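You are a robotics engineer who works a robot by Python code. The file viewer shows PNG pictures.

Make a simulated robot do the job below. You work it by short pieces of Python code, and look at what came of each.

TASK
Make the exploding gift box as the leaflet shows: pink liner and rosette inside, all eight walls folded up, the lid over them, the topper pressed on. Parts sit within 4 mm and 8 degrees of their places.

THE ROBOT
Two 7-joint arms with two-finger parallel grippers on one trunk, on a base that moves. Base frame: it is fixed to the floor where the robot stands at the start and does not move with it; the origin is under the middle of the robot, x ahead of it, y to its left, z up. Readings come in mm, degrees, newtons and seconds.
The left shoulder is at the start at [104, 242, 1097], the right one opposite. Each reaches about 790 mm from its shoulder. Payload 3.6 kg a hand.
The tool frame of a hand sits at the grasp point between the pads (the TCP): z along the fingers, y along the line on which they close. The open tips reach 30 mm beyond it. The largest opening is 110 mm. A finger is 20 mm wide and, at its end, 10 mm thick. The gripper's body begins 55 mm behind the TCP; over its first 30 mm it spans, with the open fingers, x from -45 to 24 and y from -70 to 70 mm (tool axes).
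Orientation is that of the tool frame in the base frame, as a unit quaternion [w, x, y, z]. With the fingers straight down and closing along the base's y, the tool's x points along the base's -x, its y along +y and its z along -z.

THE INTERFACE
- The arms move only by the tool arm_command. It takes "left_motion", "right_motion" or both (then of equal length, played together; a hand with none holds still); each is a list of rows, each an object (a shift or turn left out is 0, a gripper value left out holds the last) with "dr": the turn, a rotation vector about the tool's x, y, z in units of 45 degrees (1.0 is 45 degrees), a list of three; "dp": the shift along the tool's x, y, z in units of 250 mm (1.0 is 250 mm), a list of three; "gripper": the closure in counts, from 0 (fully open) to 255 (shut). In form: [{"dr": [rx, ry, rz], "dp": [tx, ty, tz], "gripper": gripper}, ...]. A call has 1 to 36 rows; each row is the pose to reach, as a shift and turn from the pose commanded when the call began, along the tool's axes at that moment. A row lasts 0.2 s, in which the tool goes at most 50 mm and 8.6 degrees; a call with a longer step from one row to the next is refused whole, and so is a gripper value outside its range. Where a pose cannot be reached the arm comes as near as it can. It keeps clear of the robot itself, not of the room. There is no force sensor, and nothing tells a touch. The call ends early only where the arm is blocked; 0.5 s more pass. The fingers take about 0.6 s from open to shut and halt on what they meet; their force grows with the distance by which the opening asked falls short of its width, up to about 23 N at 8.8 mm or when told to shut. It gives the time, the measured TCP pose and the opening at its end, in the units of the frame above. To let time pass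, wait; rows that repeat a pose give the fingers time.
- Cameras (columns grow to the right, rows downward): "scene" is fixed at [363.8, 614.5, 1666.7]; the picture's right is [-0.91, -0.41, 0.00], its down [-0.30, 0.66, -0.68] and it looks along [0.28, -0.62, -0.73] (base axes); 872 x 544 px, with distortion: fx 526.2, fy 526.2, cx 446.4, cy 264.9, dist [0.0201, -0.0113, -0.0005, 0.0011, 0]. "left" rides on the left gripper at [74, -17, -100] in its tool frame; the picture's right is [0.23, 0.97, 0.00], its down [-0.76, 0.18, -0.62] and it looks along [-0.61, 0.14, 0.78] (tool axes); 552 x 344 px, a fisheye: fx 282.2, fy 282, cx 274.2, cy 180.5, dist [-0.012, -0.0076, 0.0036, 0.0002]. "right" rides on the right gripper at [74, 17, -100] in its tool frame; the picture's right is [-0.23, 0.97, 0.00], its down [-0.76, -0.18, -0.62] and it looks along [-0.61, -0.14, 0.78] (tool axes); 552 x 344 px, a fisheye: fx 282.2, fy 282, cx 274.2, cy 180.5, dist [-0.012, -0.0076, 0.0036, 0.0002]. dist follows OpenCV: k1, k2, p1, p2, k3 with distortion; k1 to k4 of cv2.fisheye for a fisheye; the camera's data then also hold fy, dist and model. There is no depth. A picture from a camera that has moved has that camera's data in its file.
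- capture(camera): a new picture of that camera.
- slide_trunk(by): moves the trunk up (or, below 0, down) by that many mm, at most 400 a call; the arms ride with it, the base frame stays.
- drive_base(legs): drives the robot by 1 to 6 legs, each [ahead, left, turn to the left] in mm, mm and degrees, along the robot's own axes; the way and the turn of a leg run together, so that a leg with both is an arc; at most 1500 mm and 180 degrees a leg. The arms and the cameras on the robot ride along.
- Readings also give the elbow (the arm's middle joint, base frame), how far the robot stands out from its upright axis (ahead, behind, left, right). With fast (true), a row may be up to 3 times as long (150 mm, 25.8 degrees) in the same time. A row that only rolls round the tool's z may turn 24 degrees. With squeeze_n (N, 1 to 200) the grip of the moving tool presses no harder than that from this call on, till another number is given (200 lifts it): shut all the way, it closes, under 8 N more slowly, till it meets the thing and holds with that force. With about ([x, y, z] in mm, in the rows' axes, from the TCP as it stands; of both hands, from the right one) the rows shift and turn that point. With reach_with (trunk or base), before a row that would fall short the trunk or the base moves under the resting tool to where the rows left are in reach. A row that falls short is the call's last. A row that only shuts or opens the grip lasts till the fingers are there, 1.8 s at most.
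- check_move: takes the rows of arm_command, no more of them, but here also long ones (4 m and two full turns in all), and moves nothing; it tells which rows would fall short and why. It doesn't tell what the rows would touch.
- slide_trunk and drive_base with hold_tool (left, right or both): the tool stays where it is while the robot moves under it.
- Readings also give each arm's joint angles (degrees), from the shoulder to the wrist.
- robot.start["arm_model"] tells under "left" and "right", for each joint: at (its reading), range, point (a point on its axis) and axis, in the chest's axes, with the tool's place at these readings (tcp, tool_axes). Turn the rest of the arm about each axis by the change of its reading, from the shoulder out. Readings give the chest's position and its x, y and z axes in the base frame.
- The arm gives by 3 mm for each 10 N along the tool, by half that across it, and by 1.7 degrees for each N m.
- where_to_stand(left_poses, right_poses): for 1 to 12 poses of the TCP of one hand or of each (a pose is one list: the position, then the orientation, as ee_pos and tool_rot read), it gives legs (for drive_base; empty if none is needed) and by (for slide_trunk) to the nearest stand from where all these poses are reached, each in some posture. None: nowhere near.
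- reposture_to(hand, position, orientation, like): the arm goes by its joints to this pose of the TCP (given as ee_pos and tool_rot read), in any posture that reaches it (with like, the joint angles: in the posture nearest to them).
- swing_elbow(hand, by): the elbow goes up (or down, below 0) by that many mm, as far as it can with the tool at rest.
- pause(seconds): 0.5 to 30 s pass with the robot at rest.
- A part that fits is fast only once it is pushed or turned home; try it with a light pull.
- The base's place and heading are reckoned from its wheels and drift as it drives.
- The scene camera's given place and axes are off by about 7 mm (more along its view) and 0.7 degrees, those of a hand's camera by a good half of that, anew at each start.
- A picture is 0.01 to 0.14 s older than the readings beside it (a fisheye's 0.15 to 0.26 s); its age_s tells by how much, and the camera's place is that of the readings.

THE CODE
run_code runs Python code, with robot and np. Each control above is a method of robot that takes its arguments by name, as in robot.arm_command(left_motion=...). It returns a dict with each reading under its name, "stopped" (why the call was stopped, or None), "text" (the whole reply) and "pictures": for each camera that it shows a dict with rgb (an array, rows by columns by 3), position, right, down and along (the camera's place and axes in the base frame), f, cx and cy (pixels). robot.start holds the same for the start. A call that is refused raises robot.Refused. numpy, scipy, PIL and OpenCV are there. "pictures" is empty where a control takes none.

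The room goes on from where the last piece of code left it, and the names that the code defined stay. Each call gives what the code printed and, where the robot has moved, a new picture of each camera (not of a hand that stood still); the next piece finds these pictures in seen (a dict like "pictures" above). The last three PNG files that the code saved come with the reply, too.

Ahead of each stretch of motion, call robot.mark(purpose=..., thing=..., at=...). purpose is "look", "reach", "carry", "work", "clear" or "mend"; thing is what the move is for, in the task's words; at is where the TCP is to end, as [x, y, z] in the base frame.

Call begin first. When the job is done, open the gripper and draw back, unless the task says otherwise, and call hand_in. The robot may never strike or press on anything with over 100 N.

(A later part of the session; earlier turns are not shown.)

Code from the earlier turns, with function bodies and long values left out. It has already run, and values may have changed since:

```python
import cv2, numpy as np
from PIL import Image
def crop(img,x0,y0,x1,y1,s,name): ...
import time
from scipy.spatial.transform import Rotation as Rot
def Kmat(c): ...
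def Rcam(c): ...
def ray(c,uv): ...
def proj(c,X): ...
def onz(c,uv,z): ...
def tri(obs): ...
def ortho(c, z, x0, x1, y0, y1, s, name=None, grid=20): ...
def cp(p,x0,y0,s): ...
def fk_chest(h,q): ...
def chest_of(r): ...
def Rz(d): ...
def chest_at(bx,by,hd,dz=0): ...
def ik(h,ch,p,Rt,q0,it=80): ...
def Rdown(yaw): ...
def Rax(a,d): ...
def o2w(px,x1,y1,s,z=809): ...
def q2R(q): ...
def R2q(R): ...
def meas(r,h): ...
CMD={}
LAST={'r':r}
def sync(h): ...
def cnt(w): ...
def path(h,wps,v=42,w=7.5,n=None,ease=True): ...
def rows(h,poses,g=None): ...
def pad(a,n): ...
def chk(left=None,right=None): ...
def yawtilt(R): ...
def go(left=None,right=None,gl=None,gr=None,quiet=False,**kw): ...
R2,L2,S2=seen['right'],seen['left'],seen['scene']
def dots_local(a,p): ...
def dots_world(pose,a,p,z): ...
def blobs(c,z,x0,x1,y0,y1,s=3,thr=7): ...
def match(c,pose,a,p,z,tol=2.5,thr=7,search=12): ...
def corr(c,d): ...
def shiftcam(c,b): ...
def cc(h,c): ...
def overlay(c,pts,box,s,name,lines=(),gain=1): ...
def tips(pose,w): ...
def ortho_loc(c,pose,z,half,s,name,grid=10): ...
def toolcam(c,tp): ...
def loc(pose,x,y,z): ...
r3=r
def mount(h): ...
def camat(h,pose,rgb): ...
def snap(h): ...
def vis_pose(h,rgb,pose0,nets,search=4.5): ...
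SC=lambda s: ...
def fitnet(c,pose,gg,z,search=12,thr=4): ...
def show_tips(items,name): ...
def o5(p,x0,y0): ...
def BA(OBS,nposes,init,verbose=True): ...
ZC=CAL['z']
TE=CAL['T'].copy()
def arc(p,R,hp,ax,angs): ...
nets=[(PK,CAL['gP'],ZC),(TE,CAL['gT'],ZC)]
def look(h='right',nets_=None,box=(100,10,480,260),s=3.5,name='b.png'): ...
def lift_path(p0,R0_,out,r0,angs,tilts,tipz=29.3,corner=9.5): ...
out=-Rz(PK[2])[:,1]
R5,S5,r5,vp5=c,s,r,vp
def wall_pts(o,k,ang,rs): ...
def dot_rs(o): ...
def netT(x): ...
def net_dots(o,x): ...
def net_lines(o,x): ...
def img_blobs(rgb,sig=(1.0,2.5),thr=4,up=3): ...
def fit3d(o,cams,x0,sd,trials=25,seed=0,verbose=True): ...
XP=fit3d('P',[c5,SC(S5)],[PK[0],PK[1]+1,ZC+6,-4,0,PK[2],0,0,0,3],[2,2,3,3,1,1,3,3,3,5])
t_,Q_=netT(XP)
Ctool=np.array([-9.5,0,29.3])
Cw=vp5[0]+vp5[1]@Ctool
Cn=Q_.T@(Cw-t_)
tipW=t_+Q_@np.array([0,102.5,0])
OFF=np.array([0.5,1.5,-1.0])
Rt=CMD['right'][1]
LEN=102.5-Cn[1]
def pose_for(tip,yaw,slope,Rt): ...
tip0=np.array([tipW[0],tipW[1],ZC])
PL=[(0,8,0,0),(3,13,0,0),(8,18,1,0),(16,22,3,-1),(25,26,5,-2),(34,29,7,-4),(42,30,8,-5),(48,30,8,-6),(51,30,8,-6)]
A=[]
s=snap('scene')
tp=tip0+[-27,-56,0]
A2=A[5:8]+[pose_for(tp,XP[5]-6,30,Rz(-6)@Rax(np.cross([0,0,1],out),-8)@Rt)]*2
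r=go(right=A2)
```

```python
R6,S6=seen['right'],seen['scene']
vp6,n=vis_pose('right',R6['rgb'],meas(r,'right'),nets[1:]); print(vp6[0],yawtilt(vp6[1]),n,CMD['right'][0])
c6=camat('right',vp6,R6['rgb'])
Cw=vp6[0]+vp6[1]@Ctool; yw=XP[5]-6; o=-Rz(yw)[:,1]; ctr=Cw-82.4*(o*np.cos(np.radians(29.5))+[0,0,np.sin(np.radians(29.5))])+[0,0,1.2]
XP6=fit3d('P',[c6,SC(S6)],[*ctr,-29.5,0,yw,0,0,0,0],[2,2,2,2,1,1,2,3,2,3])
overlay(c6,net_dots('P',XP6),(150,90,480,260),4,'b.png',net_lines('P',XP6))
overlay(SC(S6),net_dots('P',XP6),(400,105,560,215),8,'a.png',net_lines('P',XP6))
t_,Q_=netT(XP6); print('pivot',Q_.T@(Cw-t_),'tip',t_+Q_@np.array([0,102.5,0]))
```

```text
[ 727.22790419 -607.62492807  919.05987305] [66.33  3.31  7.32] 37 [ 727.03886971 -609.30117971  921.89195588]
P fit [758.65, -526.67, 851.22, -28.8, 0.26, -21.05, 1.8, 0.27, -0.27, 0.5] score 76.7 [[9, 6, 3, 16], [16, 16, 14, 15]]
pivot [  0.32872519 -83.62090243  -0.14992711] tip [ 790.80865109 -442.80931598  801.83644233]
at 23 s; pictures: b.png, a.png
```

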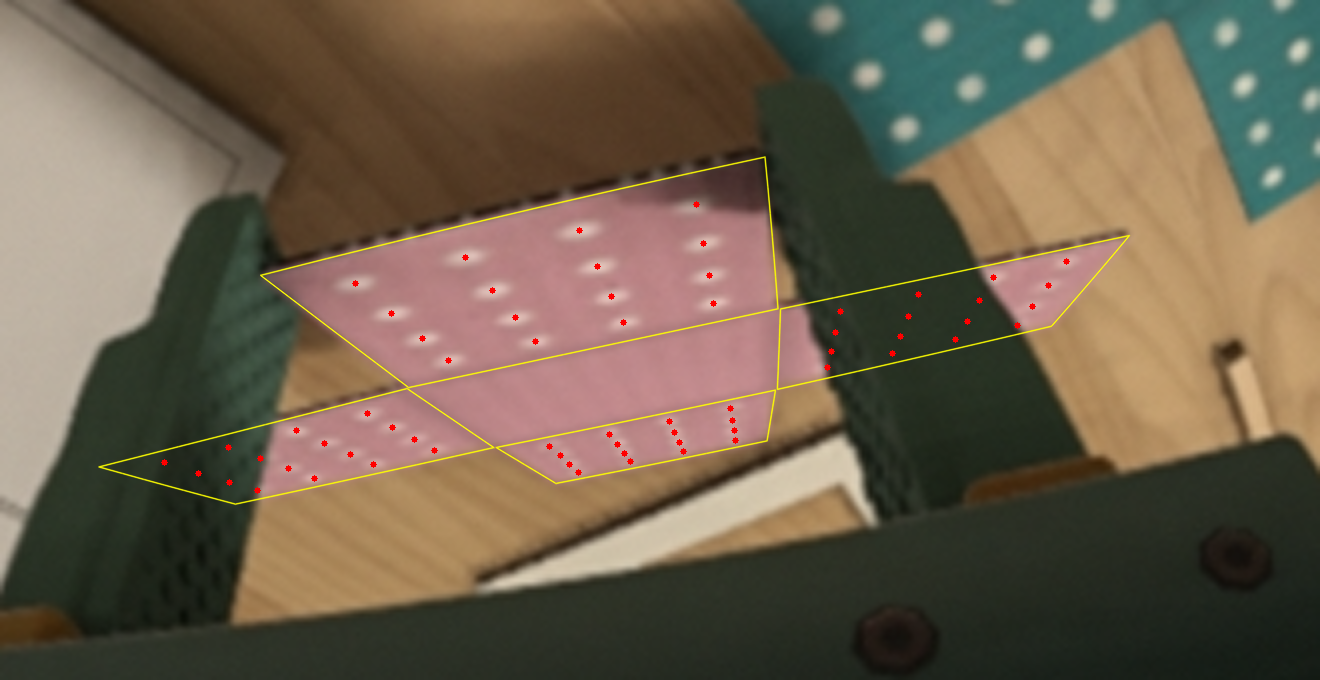

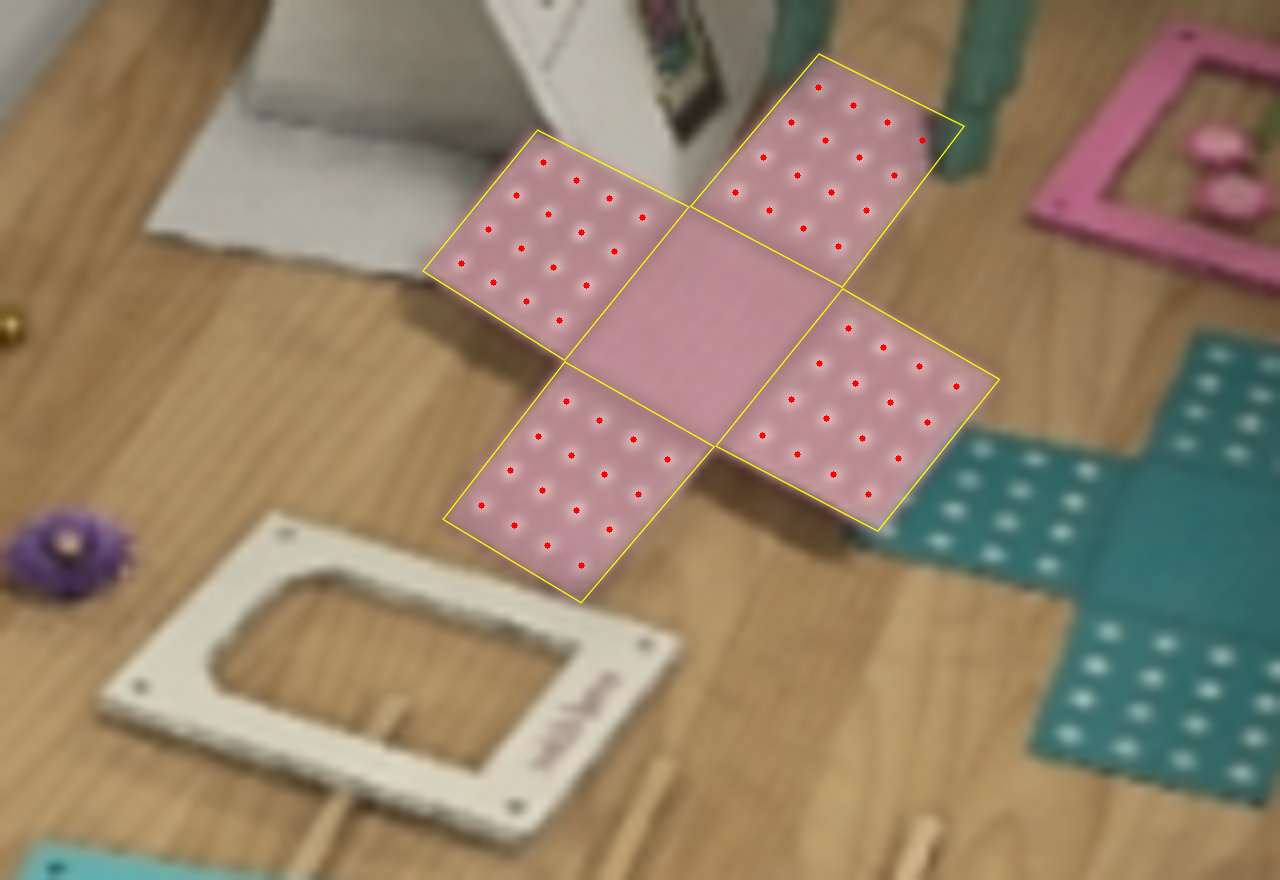

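```python
Image.fromarray(np.hstack([cv2.resize(x['rgb'][0:160,400:530],None,fx=6,fy=6,interpolation=cv2.INTER_CUBIC) for x in(S2,S6)])).save('a.png')
crop((255*(R6['rgb']/255.)**0.6).astype(np.uint8),60,0,300,260,5,'b.png')
print('corner now',onz(c6,[cp((287,157),150,90,4)],801),'before',onz(camat('right',meas(r3,'right'),None),[cp((197,280),150,40,5)],801))
print('base corner before',onz(SC(S2),[cp((122,240),395,100,7)],801),'now',onz(SC(S6),[cp((147,232),400,105,8)],801))
print(net_lines('P',XP6)[0].round())
```

```text
corner now [[ 800.08555231 -588.10270661  801.        ]] before [[ 813.6612671  -574.67744157  801.        ]]
base corner before [[1002.42514996 -559.75210145  801.        ]] now [[ 987.38306033 -568.25805929  801.        ]]
[[ 780. -567.  867.]
 [ 845. -589.  868.]
 [ 865. -537.  837.]
 [ 801. -511.  835.]
 [ 780. -567.  867.]]
at 23 s; pictures: a.png, b.png
```

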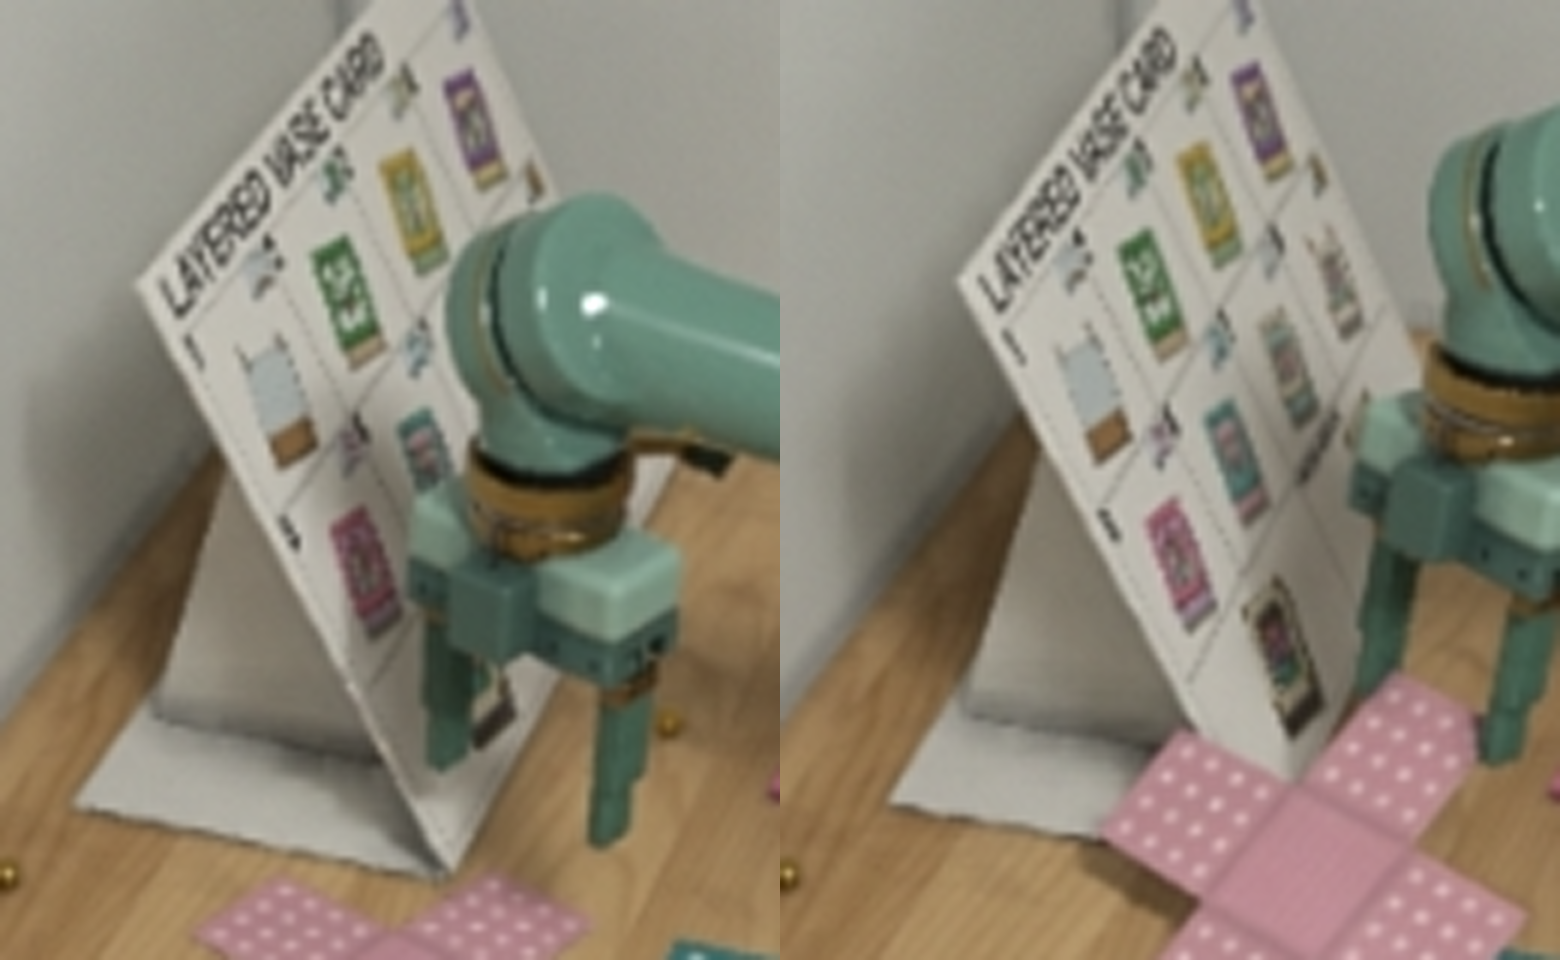

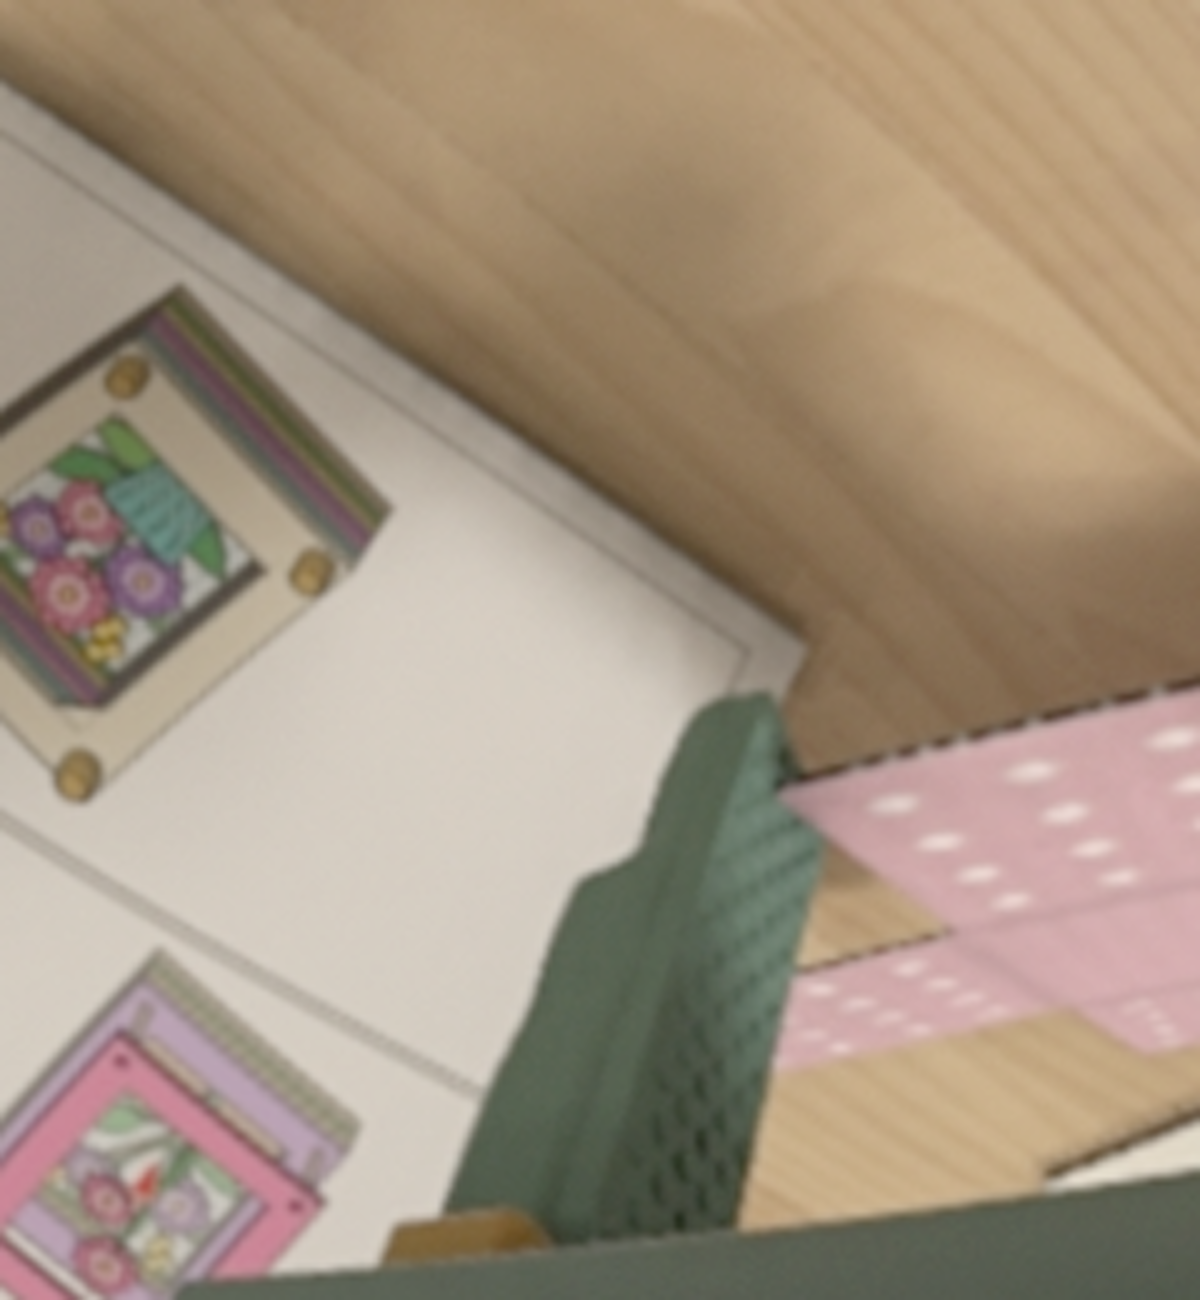

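```python
Cn=np.array([0.3,-83.6,-0.3]); LEN=102.5-Cn[1]
OFF=vp6[0]-CMD['right'][0]; print(OFF)
tip1=t_+Q_@np.array([0,102.5,0]); tip1[2]=ZC
def Rtool(yaw,tilt): return Rax(np.cross([0,0,1],-Rz(yaw)[:,1]),tilt)@Rdown(yaw+90)
print(np.degrees(Rot.from_matrix(Rtool(-23.7,8)@CMD['right'][1].T).as_rotvec()))
A=[pose_for(tip1+d,yw,s_,Rtool(yw-1,tl)) for d,yw,s_,tl in [([0,1,0],-21.3,32,5),([0,1,0],-21.3,36,1),([-3,0,0],-21,39,-2),([-10,-3,2],-20,41,-4),([-25,-6,9],-18,41,-4),([-45,-8,18],-15,40,-3),([-62,-8,24],-12,39,-2),([-68,-8,25],-11,38,-1)]]
print([a[0].round() for a in A])
r=go(right=A,squeeze_n=12,gr=cnt(50))
```

```text
[ 0.18903447  1.67625164 -2.83208283]
[ 0.03442323  0.07763888 -0.18158471]
[array([ 729., -602.,  931.]), array([ 732., -593.,  943.]), array([ 733., -587.,  951.]), array([ 730., -586.,  958.]), array([ 720., -591.,  965.]), array([ 707., -598.,  972.]), array([ 697., -602.,  975.]), array([ 693., -605.,  974.])]
right t 24.7 pos [ 694.8 -603.9  969.8] err [ 2.   1.3 -3.7] rot err [-0.3  0.2 -0.3] w 63.2 q [97.0, 21.0, -67.1, 76.9, 132.8, -140.9, 11.2] elb [452.4, -734.1, 1076.5]
at 25 s; pictures: scene, right
```

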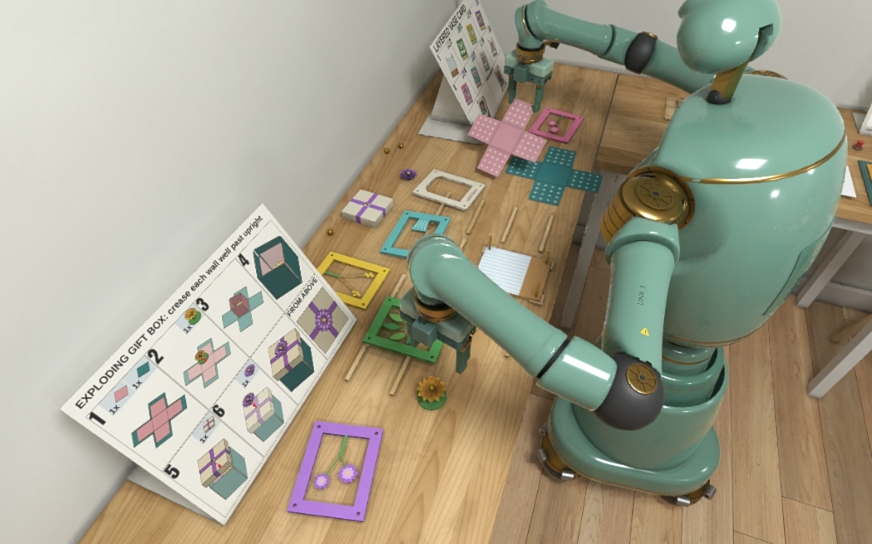

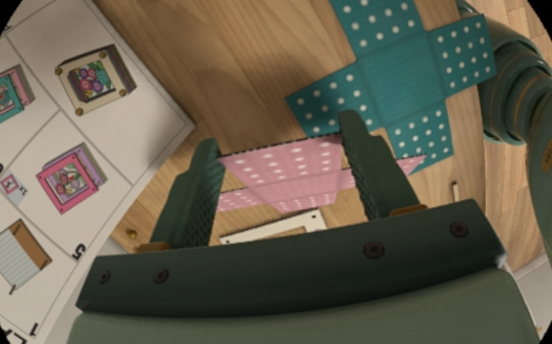

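```python
R7,S7=seen['right'],seen['scene']
vp7,n=vis_pose('right',R7['rgb'],meas(r,'right'),nets[1:]); print(vp7[0],yawtilt(vp7[1]),n,CMD['right'][0])
c7=camat('right',vp7,R7['rgb'])
def guessP(vp,yw,sl):
    Cw=vp[0]+vp[1]@Ctool; o=-Rz(yw)[:,1]; ctr=Cw+Cn[1]*(o*np.cos(np.radians(sl))+[0,0,np.sin(np.radians(sl))])
    return [*ctr,-sl,0,yw,0,0,0,0]
for sl in(38,44,50):
    X=fit3d('P',[c7,SC(S7)],guessP(vp7,-11.5,sl),[2,2,2,3,1,1,2,3,2,3],trials=10)
    if sl==38: XP7=X
overlay(c7,net_dots('P',XP7),(150,90,480,260),4,'b.png',net_lines('P',XP7))
overlay(SC(S7),net_dots('P',XP7),(400,75,590,215),7,'a.png',net_lines('P',XP7))
t_,Q_=netT(XP7); print('pivot',Q_.T@(vp7[0]+vp7[1]@Ctool-t_),'tip',t_+Q_@np.array([0,102.5,0]))
```

```text
[ 693.78692628 -603.31816036  971.13502599] [77.65 -0.28 -1.15] 50 [ 692.76916273 -605.2308231   973.5477527 ]
P fit [710.4, -527.9, 889.09, -37.83, -0.57, -12.47, 0.2, -0.64, -0.01, 0.52] score 83.1 [[8, 6, 2, 16], [16, 16, 16, 16]]
P fit [710.39, -527.98, 889.01, -38.02, -0.62, -12.46, 0.29, -0.26, 0.15, 0.34] score 83.1 [[8, 5, 2, 16], [16, 16, 16, 16]]
P fit [707.35, -539.48, 879.38, -63.82, 0.09, -12.19, -7.01, 22.67, 2.35, -25.51] score 42.3 [[1, 0, 1, 16], [3, 12, 3, 16]]
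pivot [  0.30656486 -86.20266006  -0.40886999] tip [ 728.19922986 -448.93116043  826.21925462]
at 25 s; pictures: b.png, a.png
```

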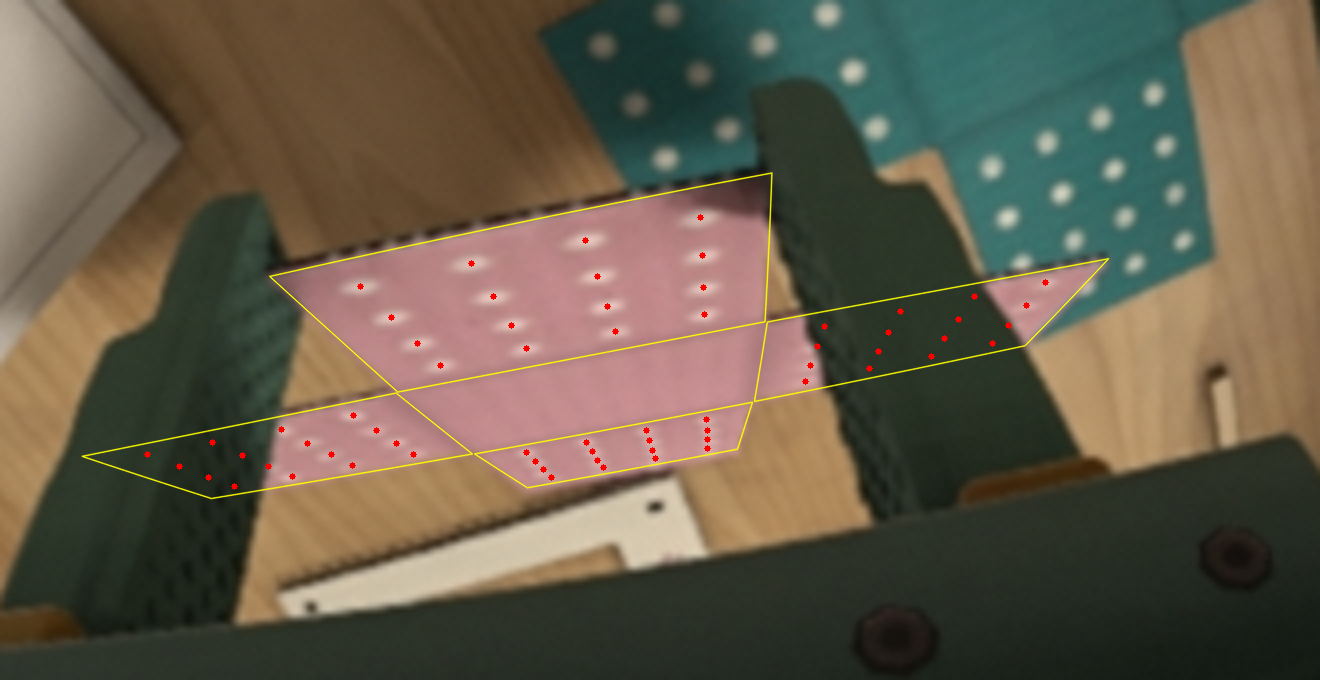

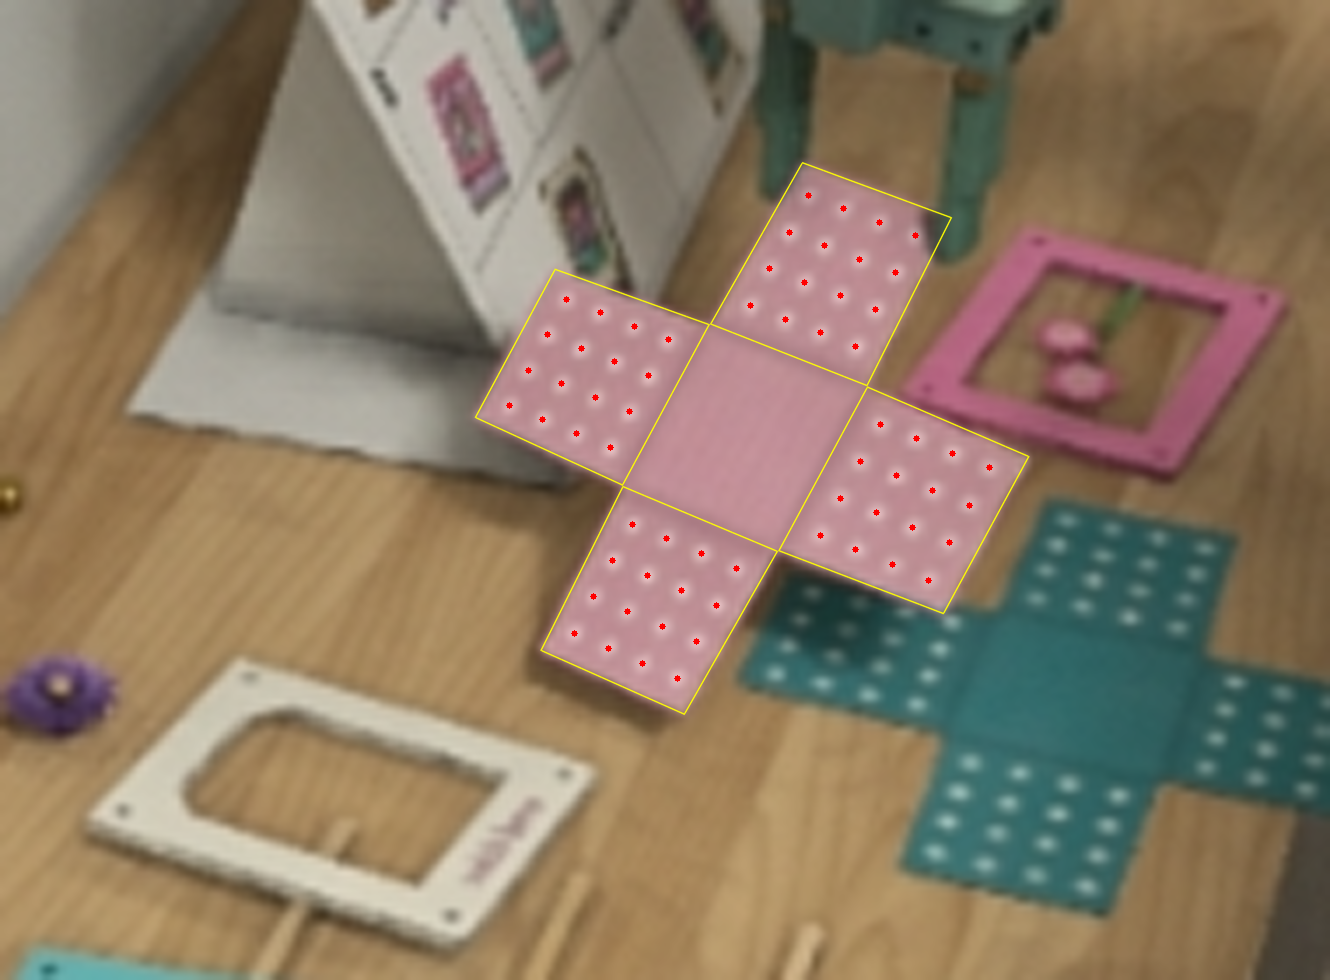

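```python
def rel(vp,X):
    t,Q=netT(X); return vp[1].T@(t-vp[0]),vp[1].T@Q      # net pose in the tool frame
def tool_for(relp,t,Q):
    R=Q@relp[1].T; return t-R@relp[0],R
REL=rel(vp7,XP7)
def net_at(tip,yaw,slope):
    Q=Rz(yaw)@Rax([1,0,0],-slope); return np.array(tip)-Q@np.array([0,102.5,0]),Q
tipT=loc(TE,0,102.5,ZC+1.5)
def cmdfor(pose,vp,h='right',dz=0):
    """command that gives this true pose, from the present offset between vision and command"""
    return pose[0]-(vp[0]-CMD[h][0])+[0,0,dz], pose[1]@vp[1].T@CMD[h][1]
W=[cmdfor(tool_for(REL,*net_at(tipT+[50,0,22],0,28)),vp7),cmdfor(tool_for(REL,*net_at(tipT+[0,0,9],TE[2],17)),vp7,dz=-2)]
print([(w[0].round(),yawtilt(w[1])) for w in W])
A=path('right',W,v=26,w=4.5); print(len(A)); 
r=go(right=A)
```

```text
[(array([ 617., -625.,  944.]), array([90.38, -0.53,  8.84])), (array([ 581., -644.,  892.]), array([94.48, -1.89, 19.74]))]
8
right t 26.8 pos [ 583.1 -642.4  888.8] err [ 2.2  1.3 -3.3] rot err [ 0.1  0.2 -0.4] w 63.2 q [68.6, 42.6, -46.6, 102.4, 133.3, -129.4, -14.2] elb [337.9, -808.1, 974.5]
at 27 s; pictures: scene, right
```

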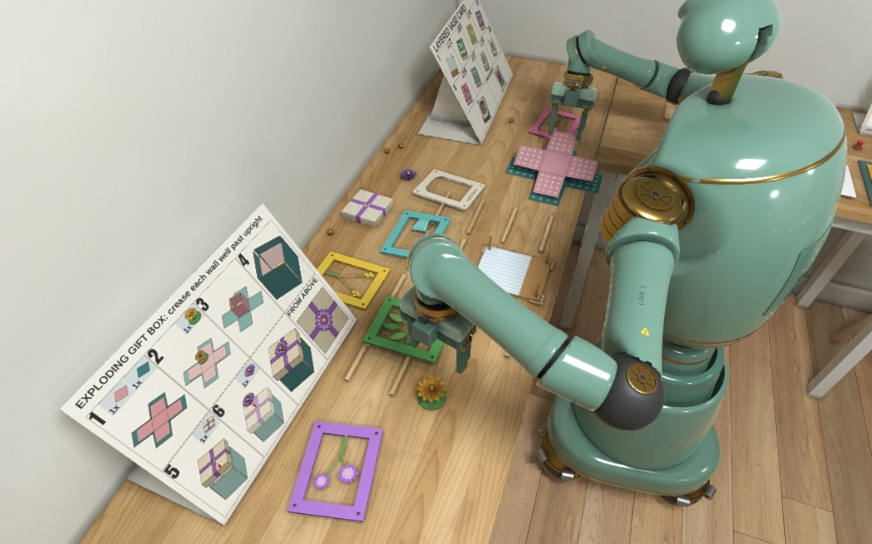

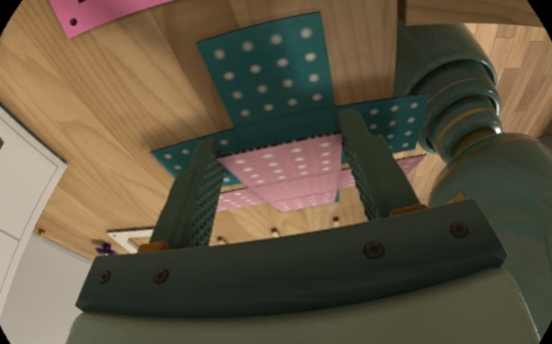

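```python
R8,S8=seen['right'],seen['scene']
vp8,n=vis_pose('right',R8['rgb'],meas(r,'right'),nets[1:]); print(vp8[0],yawtilt(vp8[1]),n,CMD['right'][0],meas(r,'right')[0])
def X_from(vp,relp):
    t=vp[0]+vp[1]@relp[0]; Q=vp[1]@relp[1]; yw=np.degrees(np.arctan2(Q[1,0],Q[0,0])); rv=np.degrees(Rot.from_matrix(Rz(-yw)@Q).as_rotvec())
    return np.r_[t,rv[0],rv[1],yw,0,0,0,0]
c8=camat('right',vp8,R8['rgb'])
XP8=fit3d('P',[c8,SC(S8)],X_from(vp8,REL),[2,2,2,3,1,1,1,1,1,1],trials=10)
overlay(c8,net_dots('P',XP8),(100,40,480,260),3.5,'b.png',net_lines('P',XP8))
overlay(SC(S8),net_dots('P',XP8),(490,110,630,215),9,'a.png',net_lines('P',XP8))
t_,Q_=netT(XP8); print('pivot',Q_.T@(vp8[0]+vp8[1]@Ctool-t_),'tip',t_+Q_@np.array([0,102.5,0]),'want',tipT)
```

```text
[ 581.91190598 -641.22034287  890.35446036] [94.   -1.81 19.87] 31 [ 580.94901539 -643.69131721  892.07101387] [ 583.1 -642.4  888.8]
P fit [574.41, -540.35, 841.68, -17.19, 0.04, 3.88, 0.39, -0.74, -0.07, 0.06] score 78.7 [[9, 9, 3, 16], [13, 16, 13, 16]]
pivot [  0.41181901 -85.74821041  -1.00628281] tip [ 567.7642174  -442.65798789  811.38640749] want [ 567.39721495 -442.93545569  803.47973398]
at 27 s; pictures: b.png, a.png
```

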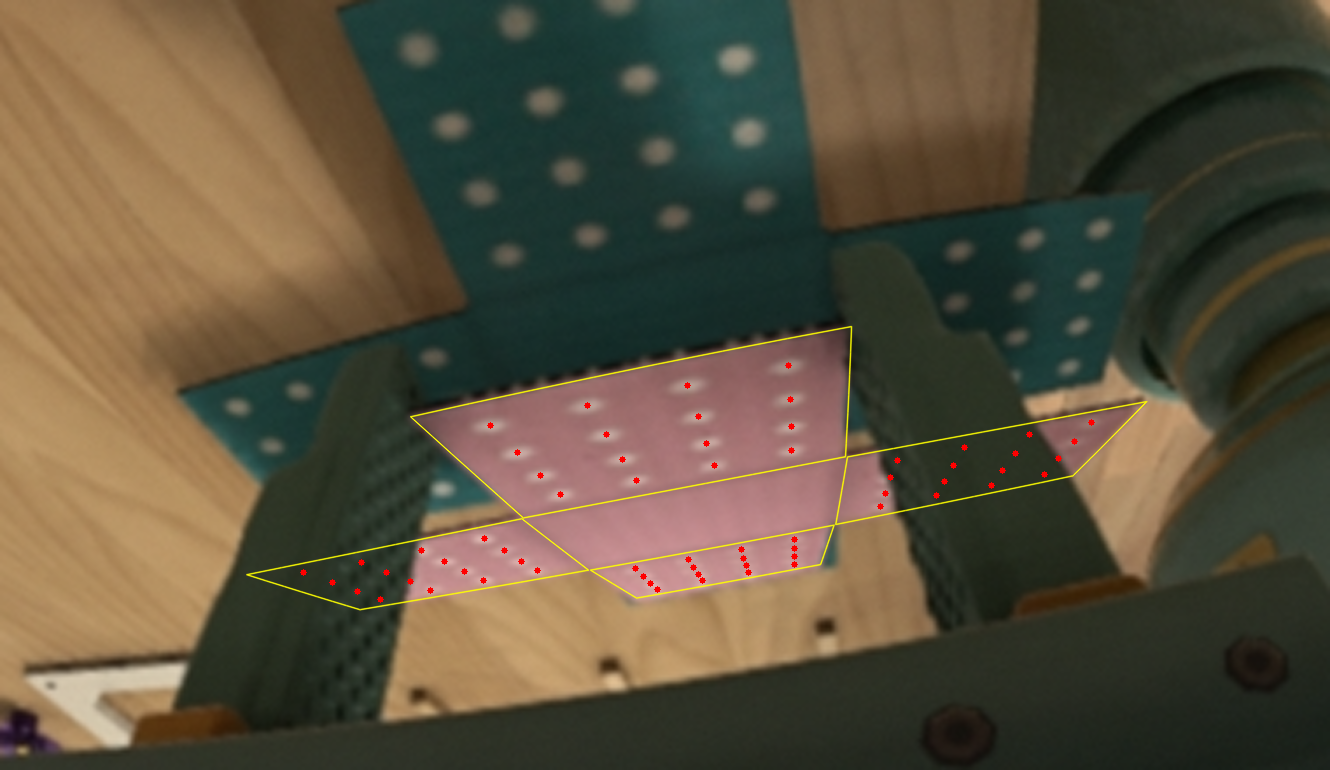

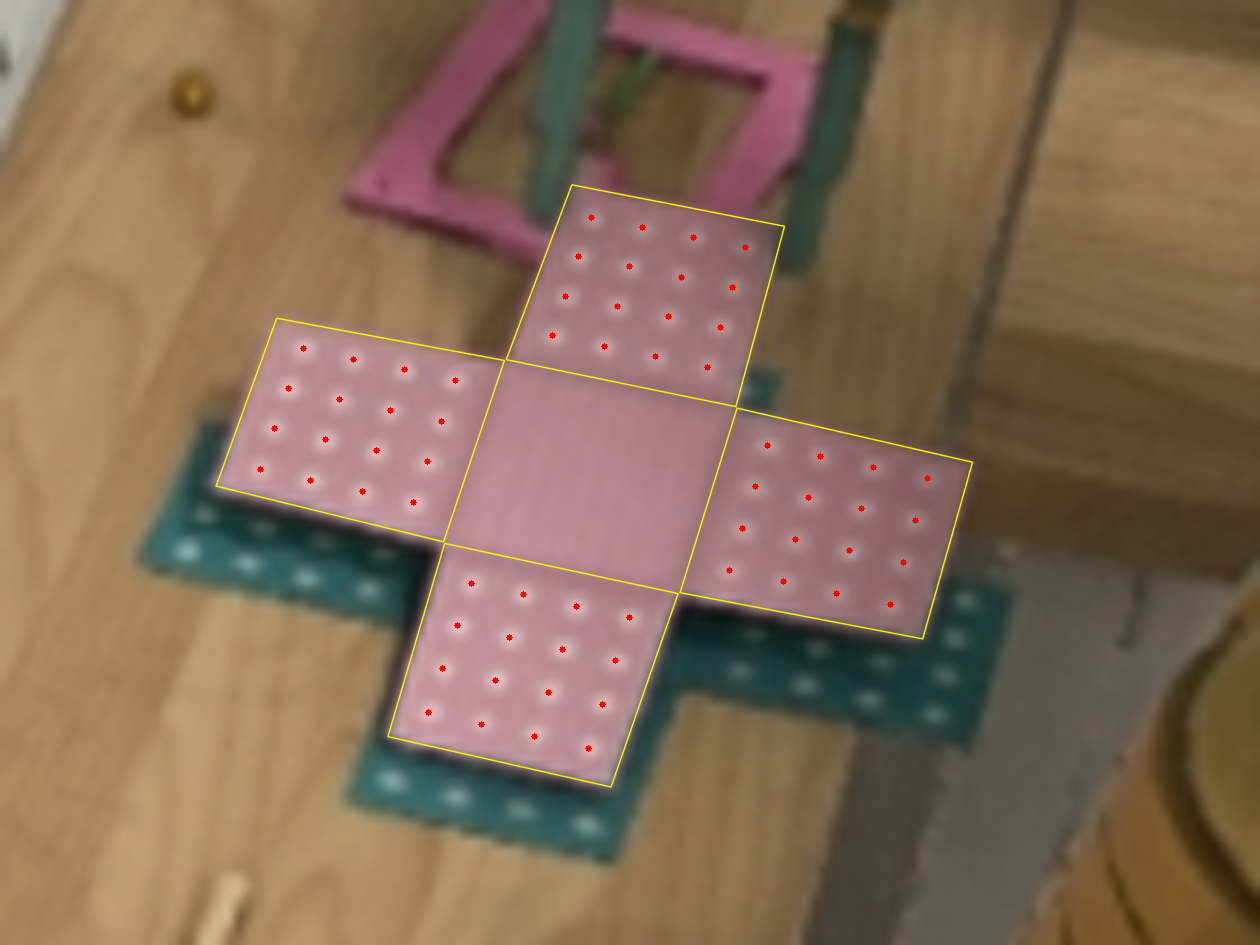

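```python
REL=rel(vp8,XP8)
def pose_fold(tip,yaw,s_base,s_wall):
    t,Q=net_at(tip,yaw,s_base); H=t+Q@np.array([0,-34.3,0]); Qw=Rz(yaw)@Rax([1,0,0],-s_wall)
    return tool_for(REL,H+Qw@np.array([0,34.3,0]),Qw)
A=[cmdfor(pose_fold(tipT+[0,0,dz],TE[2],a,b),vp8) for dz,a,b in[(5,15,15),(1.5,12.5,12.5),(0,10,12),(0,6.5,12),(0,3,12),(0,1,12),(0,0.2,12)]]
print([a[0].round(1) for a in A])
r=go(right=A)
```

```text
[array([ 581.2, -646.8,  881.5]), array([ 581.4, -649.7,  869.1]), array([ 581.5, -651.2,  861.2]), array([ 581.6, -652.4,  852.9]), array([ 581.7, -653. ,  844.6]), array([ 581.7, -653.2,  839.8]), array([ 581.7, -653.2,  837.9])]
right t 28.3 pos [ 584.  -651.5  835.2] err [ 2.3  1.7 -2.7] rot err [-0.1 -0.1 -0.1] w 63.2 q [57.7, 40.1, -39.4, 97.0, 126.6, -126.1, -25.8] elb [315.0, -791.1, 936.4]
at 28 s; pictures: scene, right
```

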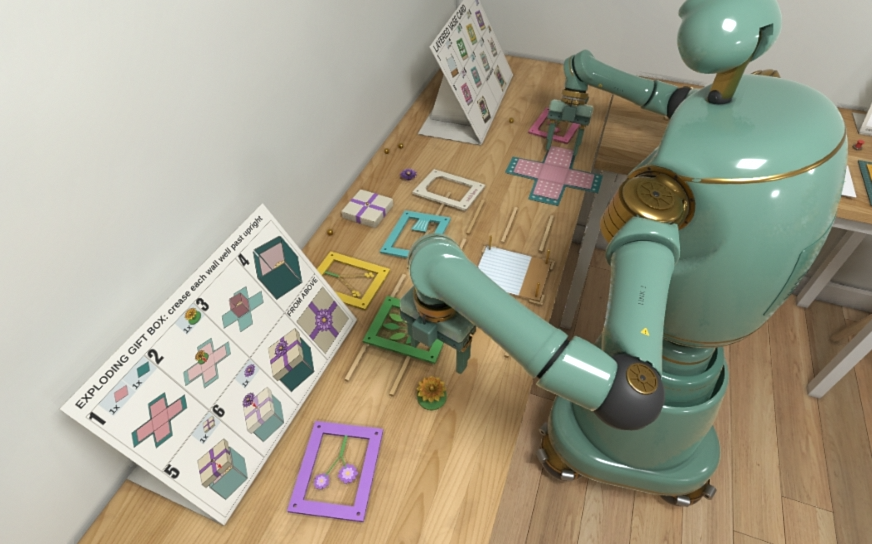

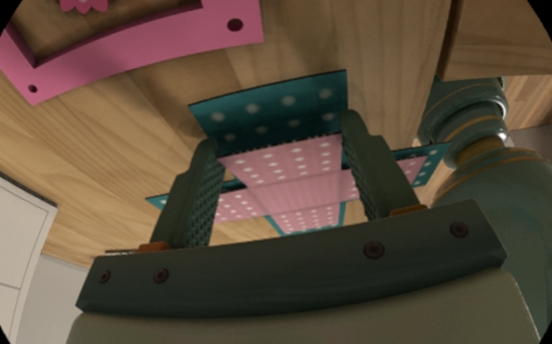

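```python
R9,S9=seen['right'],seen['scene']
def look2(h,rgb,S,x0,sd,o='P',nets_=None,box=(100,40,480,260),use_vis=True,trials=10):
    vp=meas(LAST['r'],h)
    if use_vis:
        try:
            vp,n=vis_pose(h,rgb,vp,nets_ or nets[1:]); print('vis',vp[0].round(1),yawtilt(vp[1]),n,'cmd',CMD[h][0].round(1),'meas',meas(LAST['r'],h)[0])
        except Exception as e: print('no vis')
    c=camat(h,vp,rgb); X=fit3d(o,[c,SC(S)],x0,sd,trials=trials)
    overlay(c,net_dots(o,X),box,3.5,'b.png',net_lines(o,X)); overlay(SC(S),net_dots(o,X),(490,110,630,215),9,'a.png',net_lines(o,X))
    return vp,X
vp9=(meas(r,'right')[0]+(vp8[0]-np.array([583.1,-642.4,888.8])),meas(r,'right')[1])
c9=camat('right',vp9,R9['rgb'])
XP9=fit3d('P',[c9,SC(S9)],[TE[0],TE[1],ZC+2.5,-1,0,TE[2],0,0,0,8],[1.5,1.5,2,2,1,1,1,1,1,6],trials=15)
overlay(c9,net_dots('P',XP9),(100,40,480,260),3.5,'b.png',net_lines('P',XP9)+net_lines('T',[TE[0],TE[1],ZC,0,0,TE[2],0,0,0,0]))
overlay(SC(S9),net_dots('P',XP9),(490,110,630,215),9,'a.png',net_lines('P',XP9)+net_lines('T',[TE[0],TE[1],ZC,0,0,TE[2],0,0,0,0]))
print(TE)
```

```text
P fit [574.46, -545.61, 803.24, -2.14, -0.18, 4.25, 0.76, 2.66, 0.19, 10.28] score 83.3 [[10, 12, 3, 16], [16, 16, 16, 16]]
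[ 574.58633121 -545.18303076    4.02189741]
at 28 s; pictures: b.png, a.png
```

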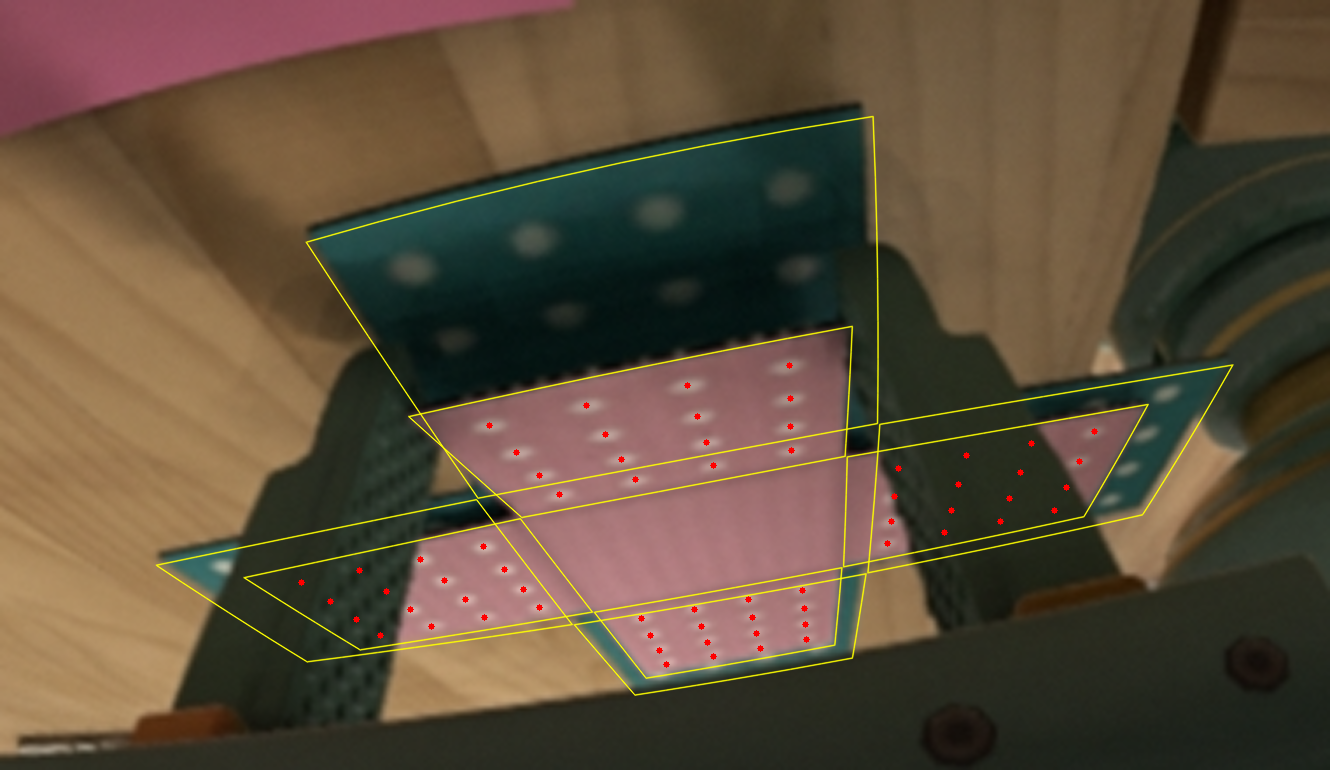

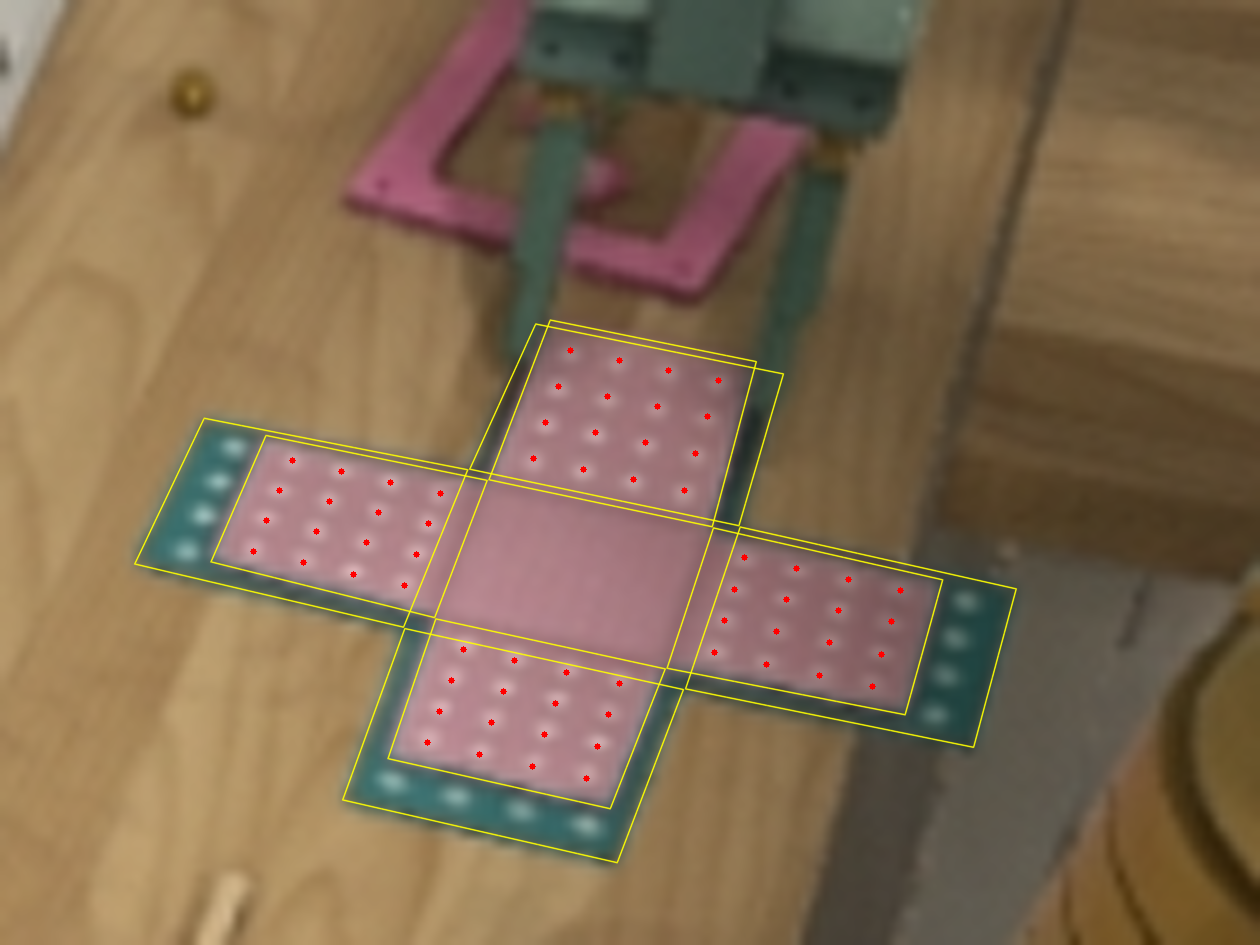

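```python
rL=LAST['r']; lp=meas(rL,'left'); print(lp[0],CMD['left'][0])
cL=camat('left',lp,L2['rgb'])
sc=SC(S2); ZTAB=ZC-1.5
f9=lambda p:cp(p,210,40,9); f12=lambda p:cp(p,400,355,12)
print('bead',tri([(cL,f9((470,522))),(sc,f12((382,388)))]))
def circ(P):
    P=np.array(P)[:,:2]; A=np.c_[2*P,np.ones(len(P))]; s=np.linalg.lstsq(A,(P**2).sum(1),rcond=None)[0]; return s[:2].round(1),np.sqrt(s[2]+s[:2]@s[:2]).round(1)
print('disc L',circ(onz(cL,[f9(p) for p in[(205,420),(235,305),(310,210),(400,168),(480,160),(580,182),(660,232),(720,310),(740,400),(725,500)]],ZTAB+1)))
print('disc S',circ(onz(sc,[f12(p) for p in[(208,480),(215,560),(270,628),(375,662),(470,640),(540,575),(562,500),(552,440)]],ZTAB+1)))
pl_=[f9(p) for p in[(352,250),(510,237),(655,298),(738,425),(745,548),(680,672),(565,745),(430,753),(288,700),(200,605),(180,468),(230,335)]]
ps_=[f12(p) for p in[(378,248),(465,268),(530,325),(555,408),(530,495),(465,555),(372,572),(283,552),(218,490),(200,405),(230,320),(293,270)]]
for z in(820,825,830,835): print(z,circ(onz(cL,pl_,z)),circ(onz(sc,ps_,z)))
```

```text
[583.9 170.2 951.1] [582.2 170.7 950.7]
bead (array([590.63138913, 182.94709176, 833.65480848]), [array([ 0.7, -0.2]), array([-0.3, -0.1])])
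disc L (array([591.9, 184.4]), np.float64(27.2))
disc S (array([590.3, 182.9]), np.float64(27.0))
820 (array([592.2, 186.9]), np.float64(27.5)) (array([592.8, 179.2]), np.float64(27.0))
825 (array([592.1, 185. ]), np.float64(26.9)) (array([591.4, 181.7]), np.float64(26.8))
830 (array([592., 183.]), np.float64(26.3)) (array([590.1, 184.3]), np.float64(26.7))
835 (array([591.9, 181. ]), np.float64(25.7)) (array([588.8, 186.8]), np.float64(26.5))
at 28 s; pictures: none, as the robot has not moved
```

```python
sync('left')
RL=Rtool(TE[2],-20)
ROS=np.array([591.8,184.0,825.])
gL=ROS-RL[:,2]*11.5
print(gL)
A=path('left',[(gL-RL[:,2]*55,Rtool(TE[2]-3,-16)),(gL,RL)],v=28,w=5); chk(left=A); print(len(A))
robot.mark(purpose='reach',thing='rosette',at=[float(x) for x in gL])
r=go(left=A,gl=cnt(72))
```

```text
[591.5241321  187.92354535 835.80646514]
every row is in reach
8
left t 30.3 pos [591.8 187.7 834.6] err [ 0.3 -0.2 -1.2] rot err [-0.4 -0.4  0.1] w 72.1 q [134.5, 126.9, -114.7, 99.6, -125.3, 114.8, -128.3] elb [303.2, 199.0, 1002.6]
at 30 s; pictures: scene, left
```

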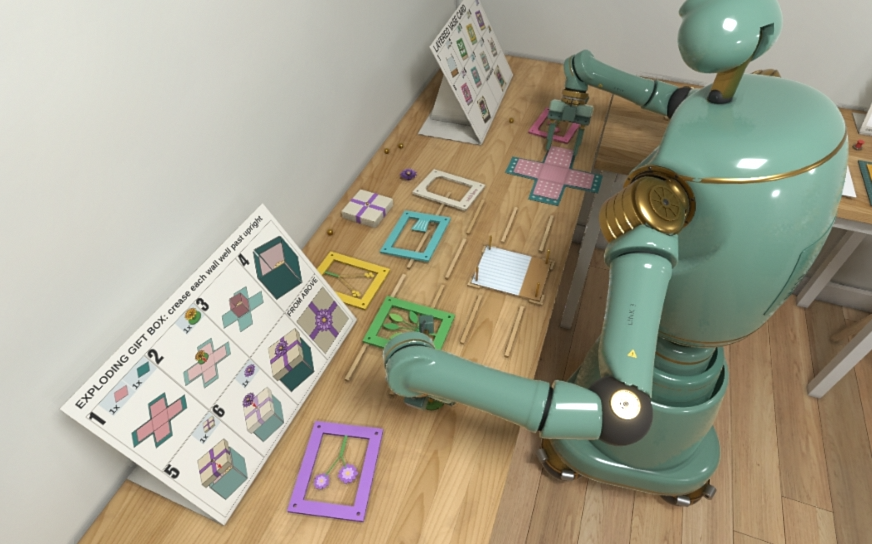

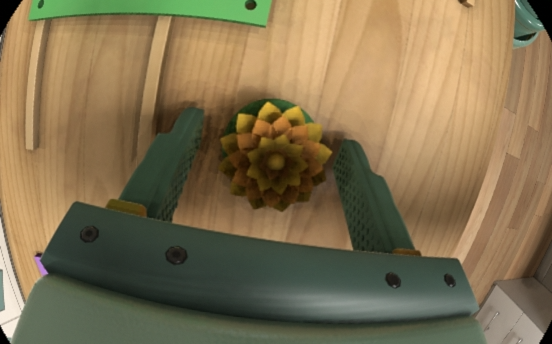

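```python
L10=seen['left']; lp10=meas(r,'left')
r=go(left=[CMD['left']]*4,gl=255,squeeze_n=5)
```

```text
left t 32.7 pos [592.8 188.2 834.9] err [ 1.3  0.3 -0.9] rot err [-0.4 -0.4 -0.1] w 51.4 q [134.2, 126.7, -114.6, 99.5, -125.0, 114.8, -128.2] elb [304.1, 198.8, 1003.8]
at 33 s; pictures: scene, left
```

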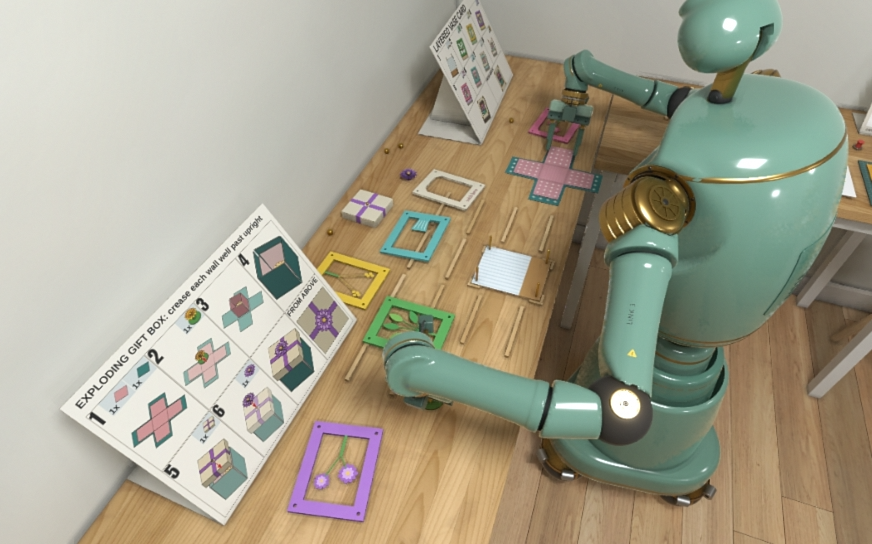

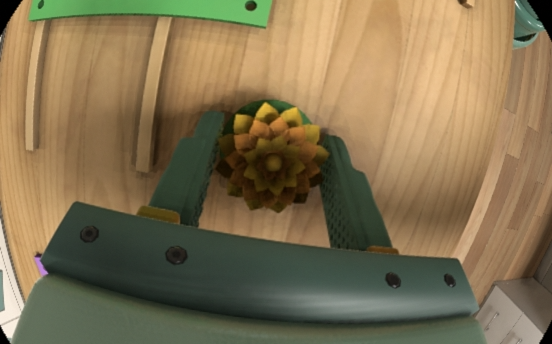

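```python
L11=seen['left']; lp11=meas(r,'left')
Image.fromarray(np.vstack([cv2.resize((255*(x['rgb'][85:225,180:380]/255.)**0.7).astype(np.uint8),None,fx=5,fy=5,interpolation=cv2.INTER_CUBIC) for x in(L10,L11)])).save('a.png')
```

```text
at 33 s; pictures: a.png
```

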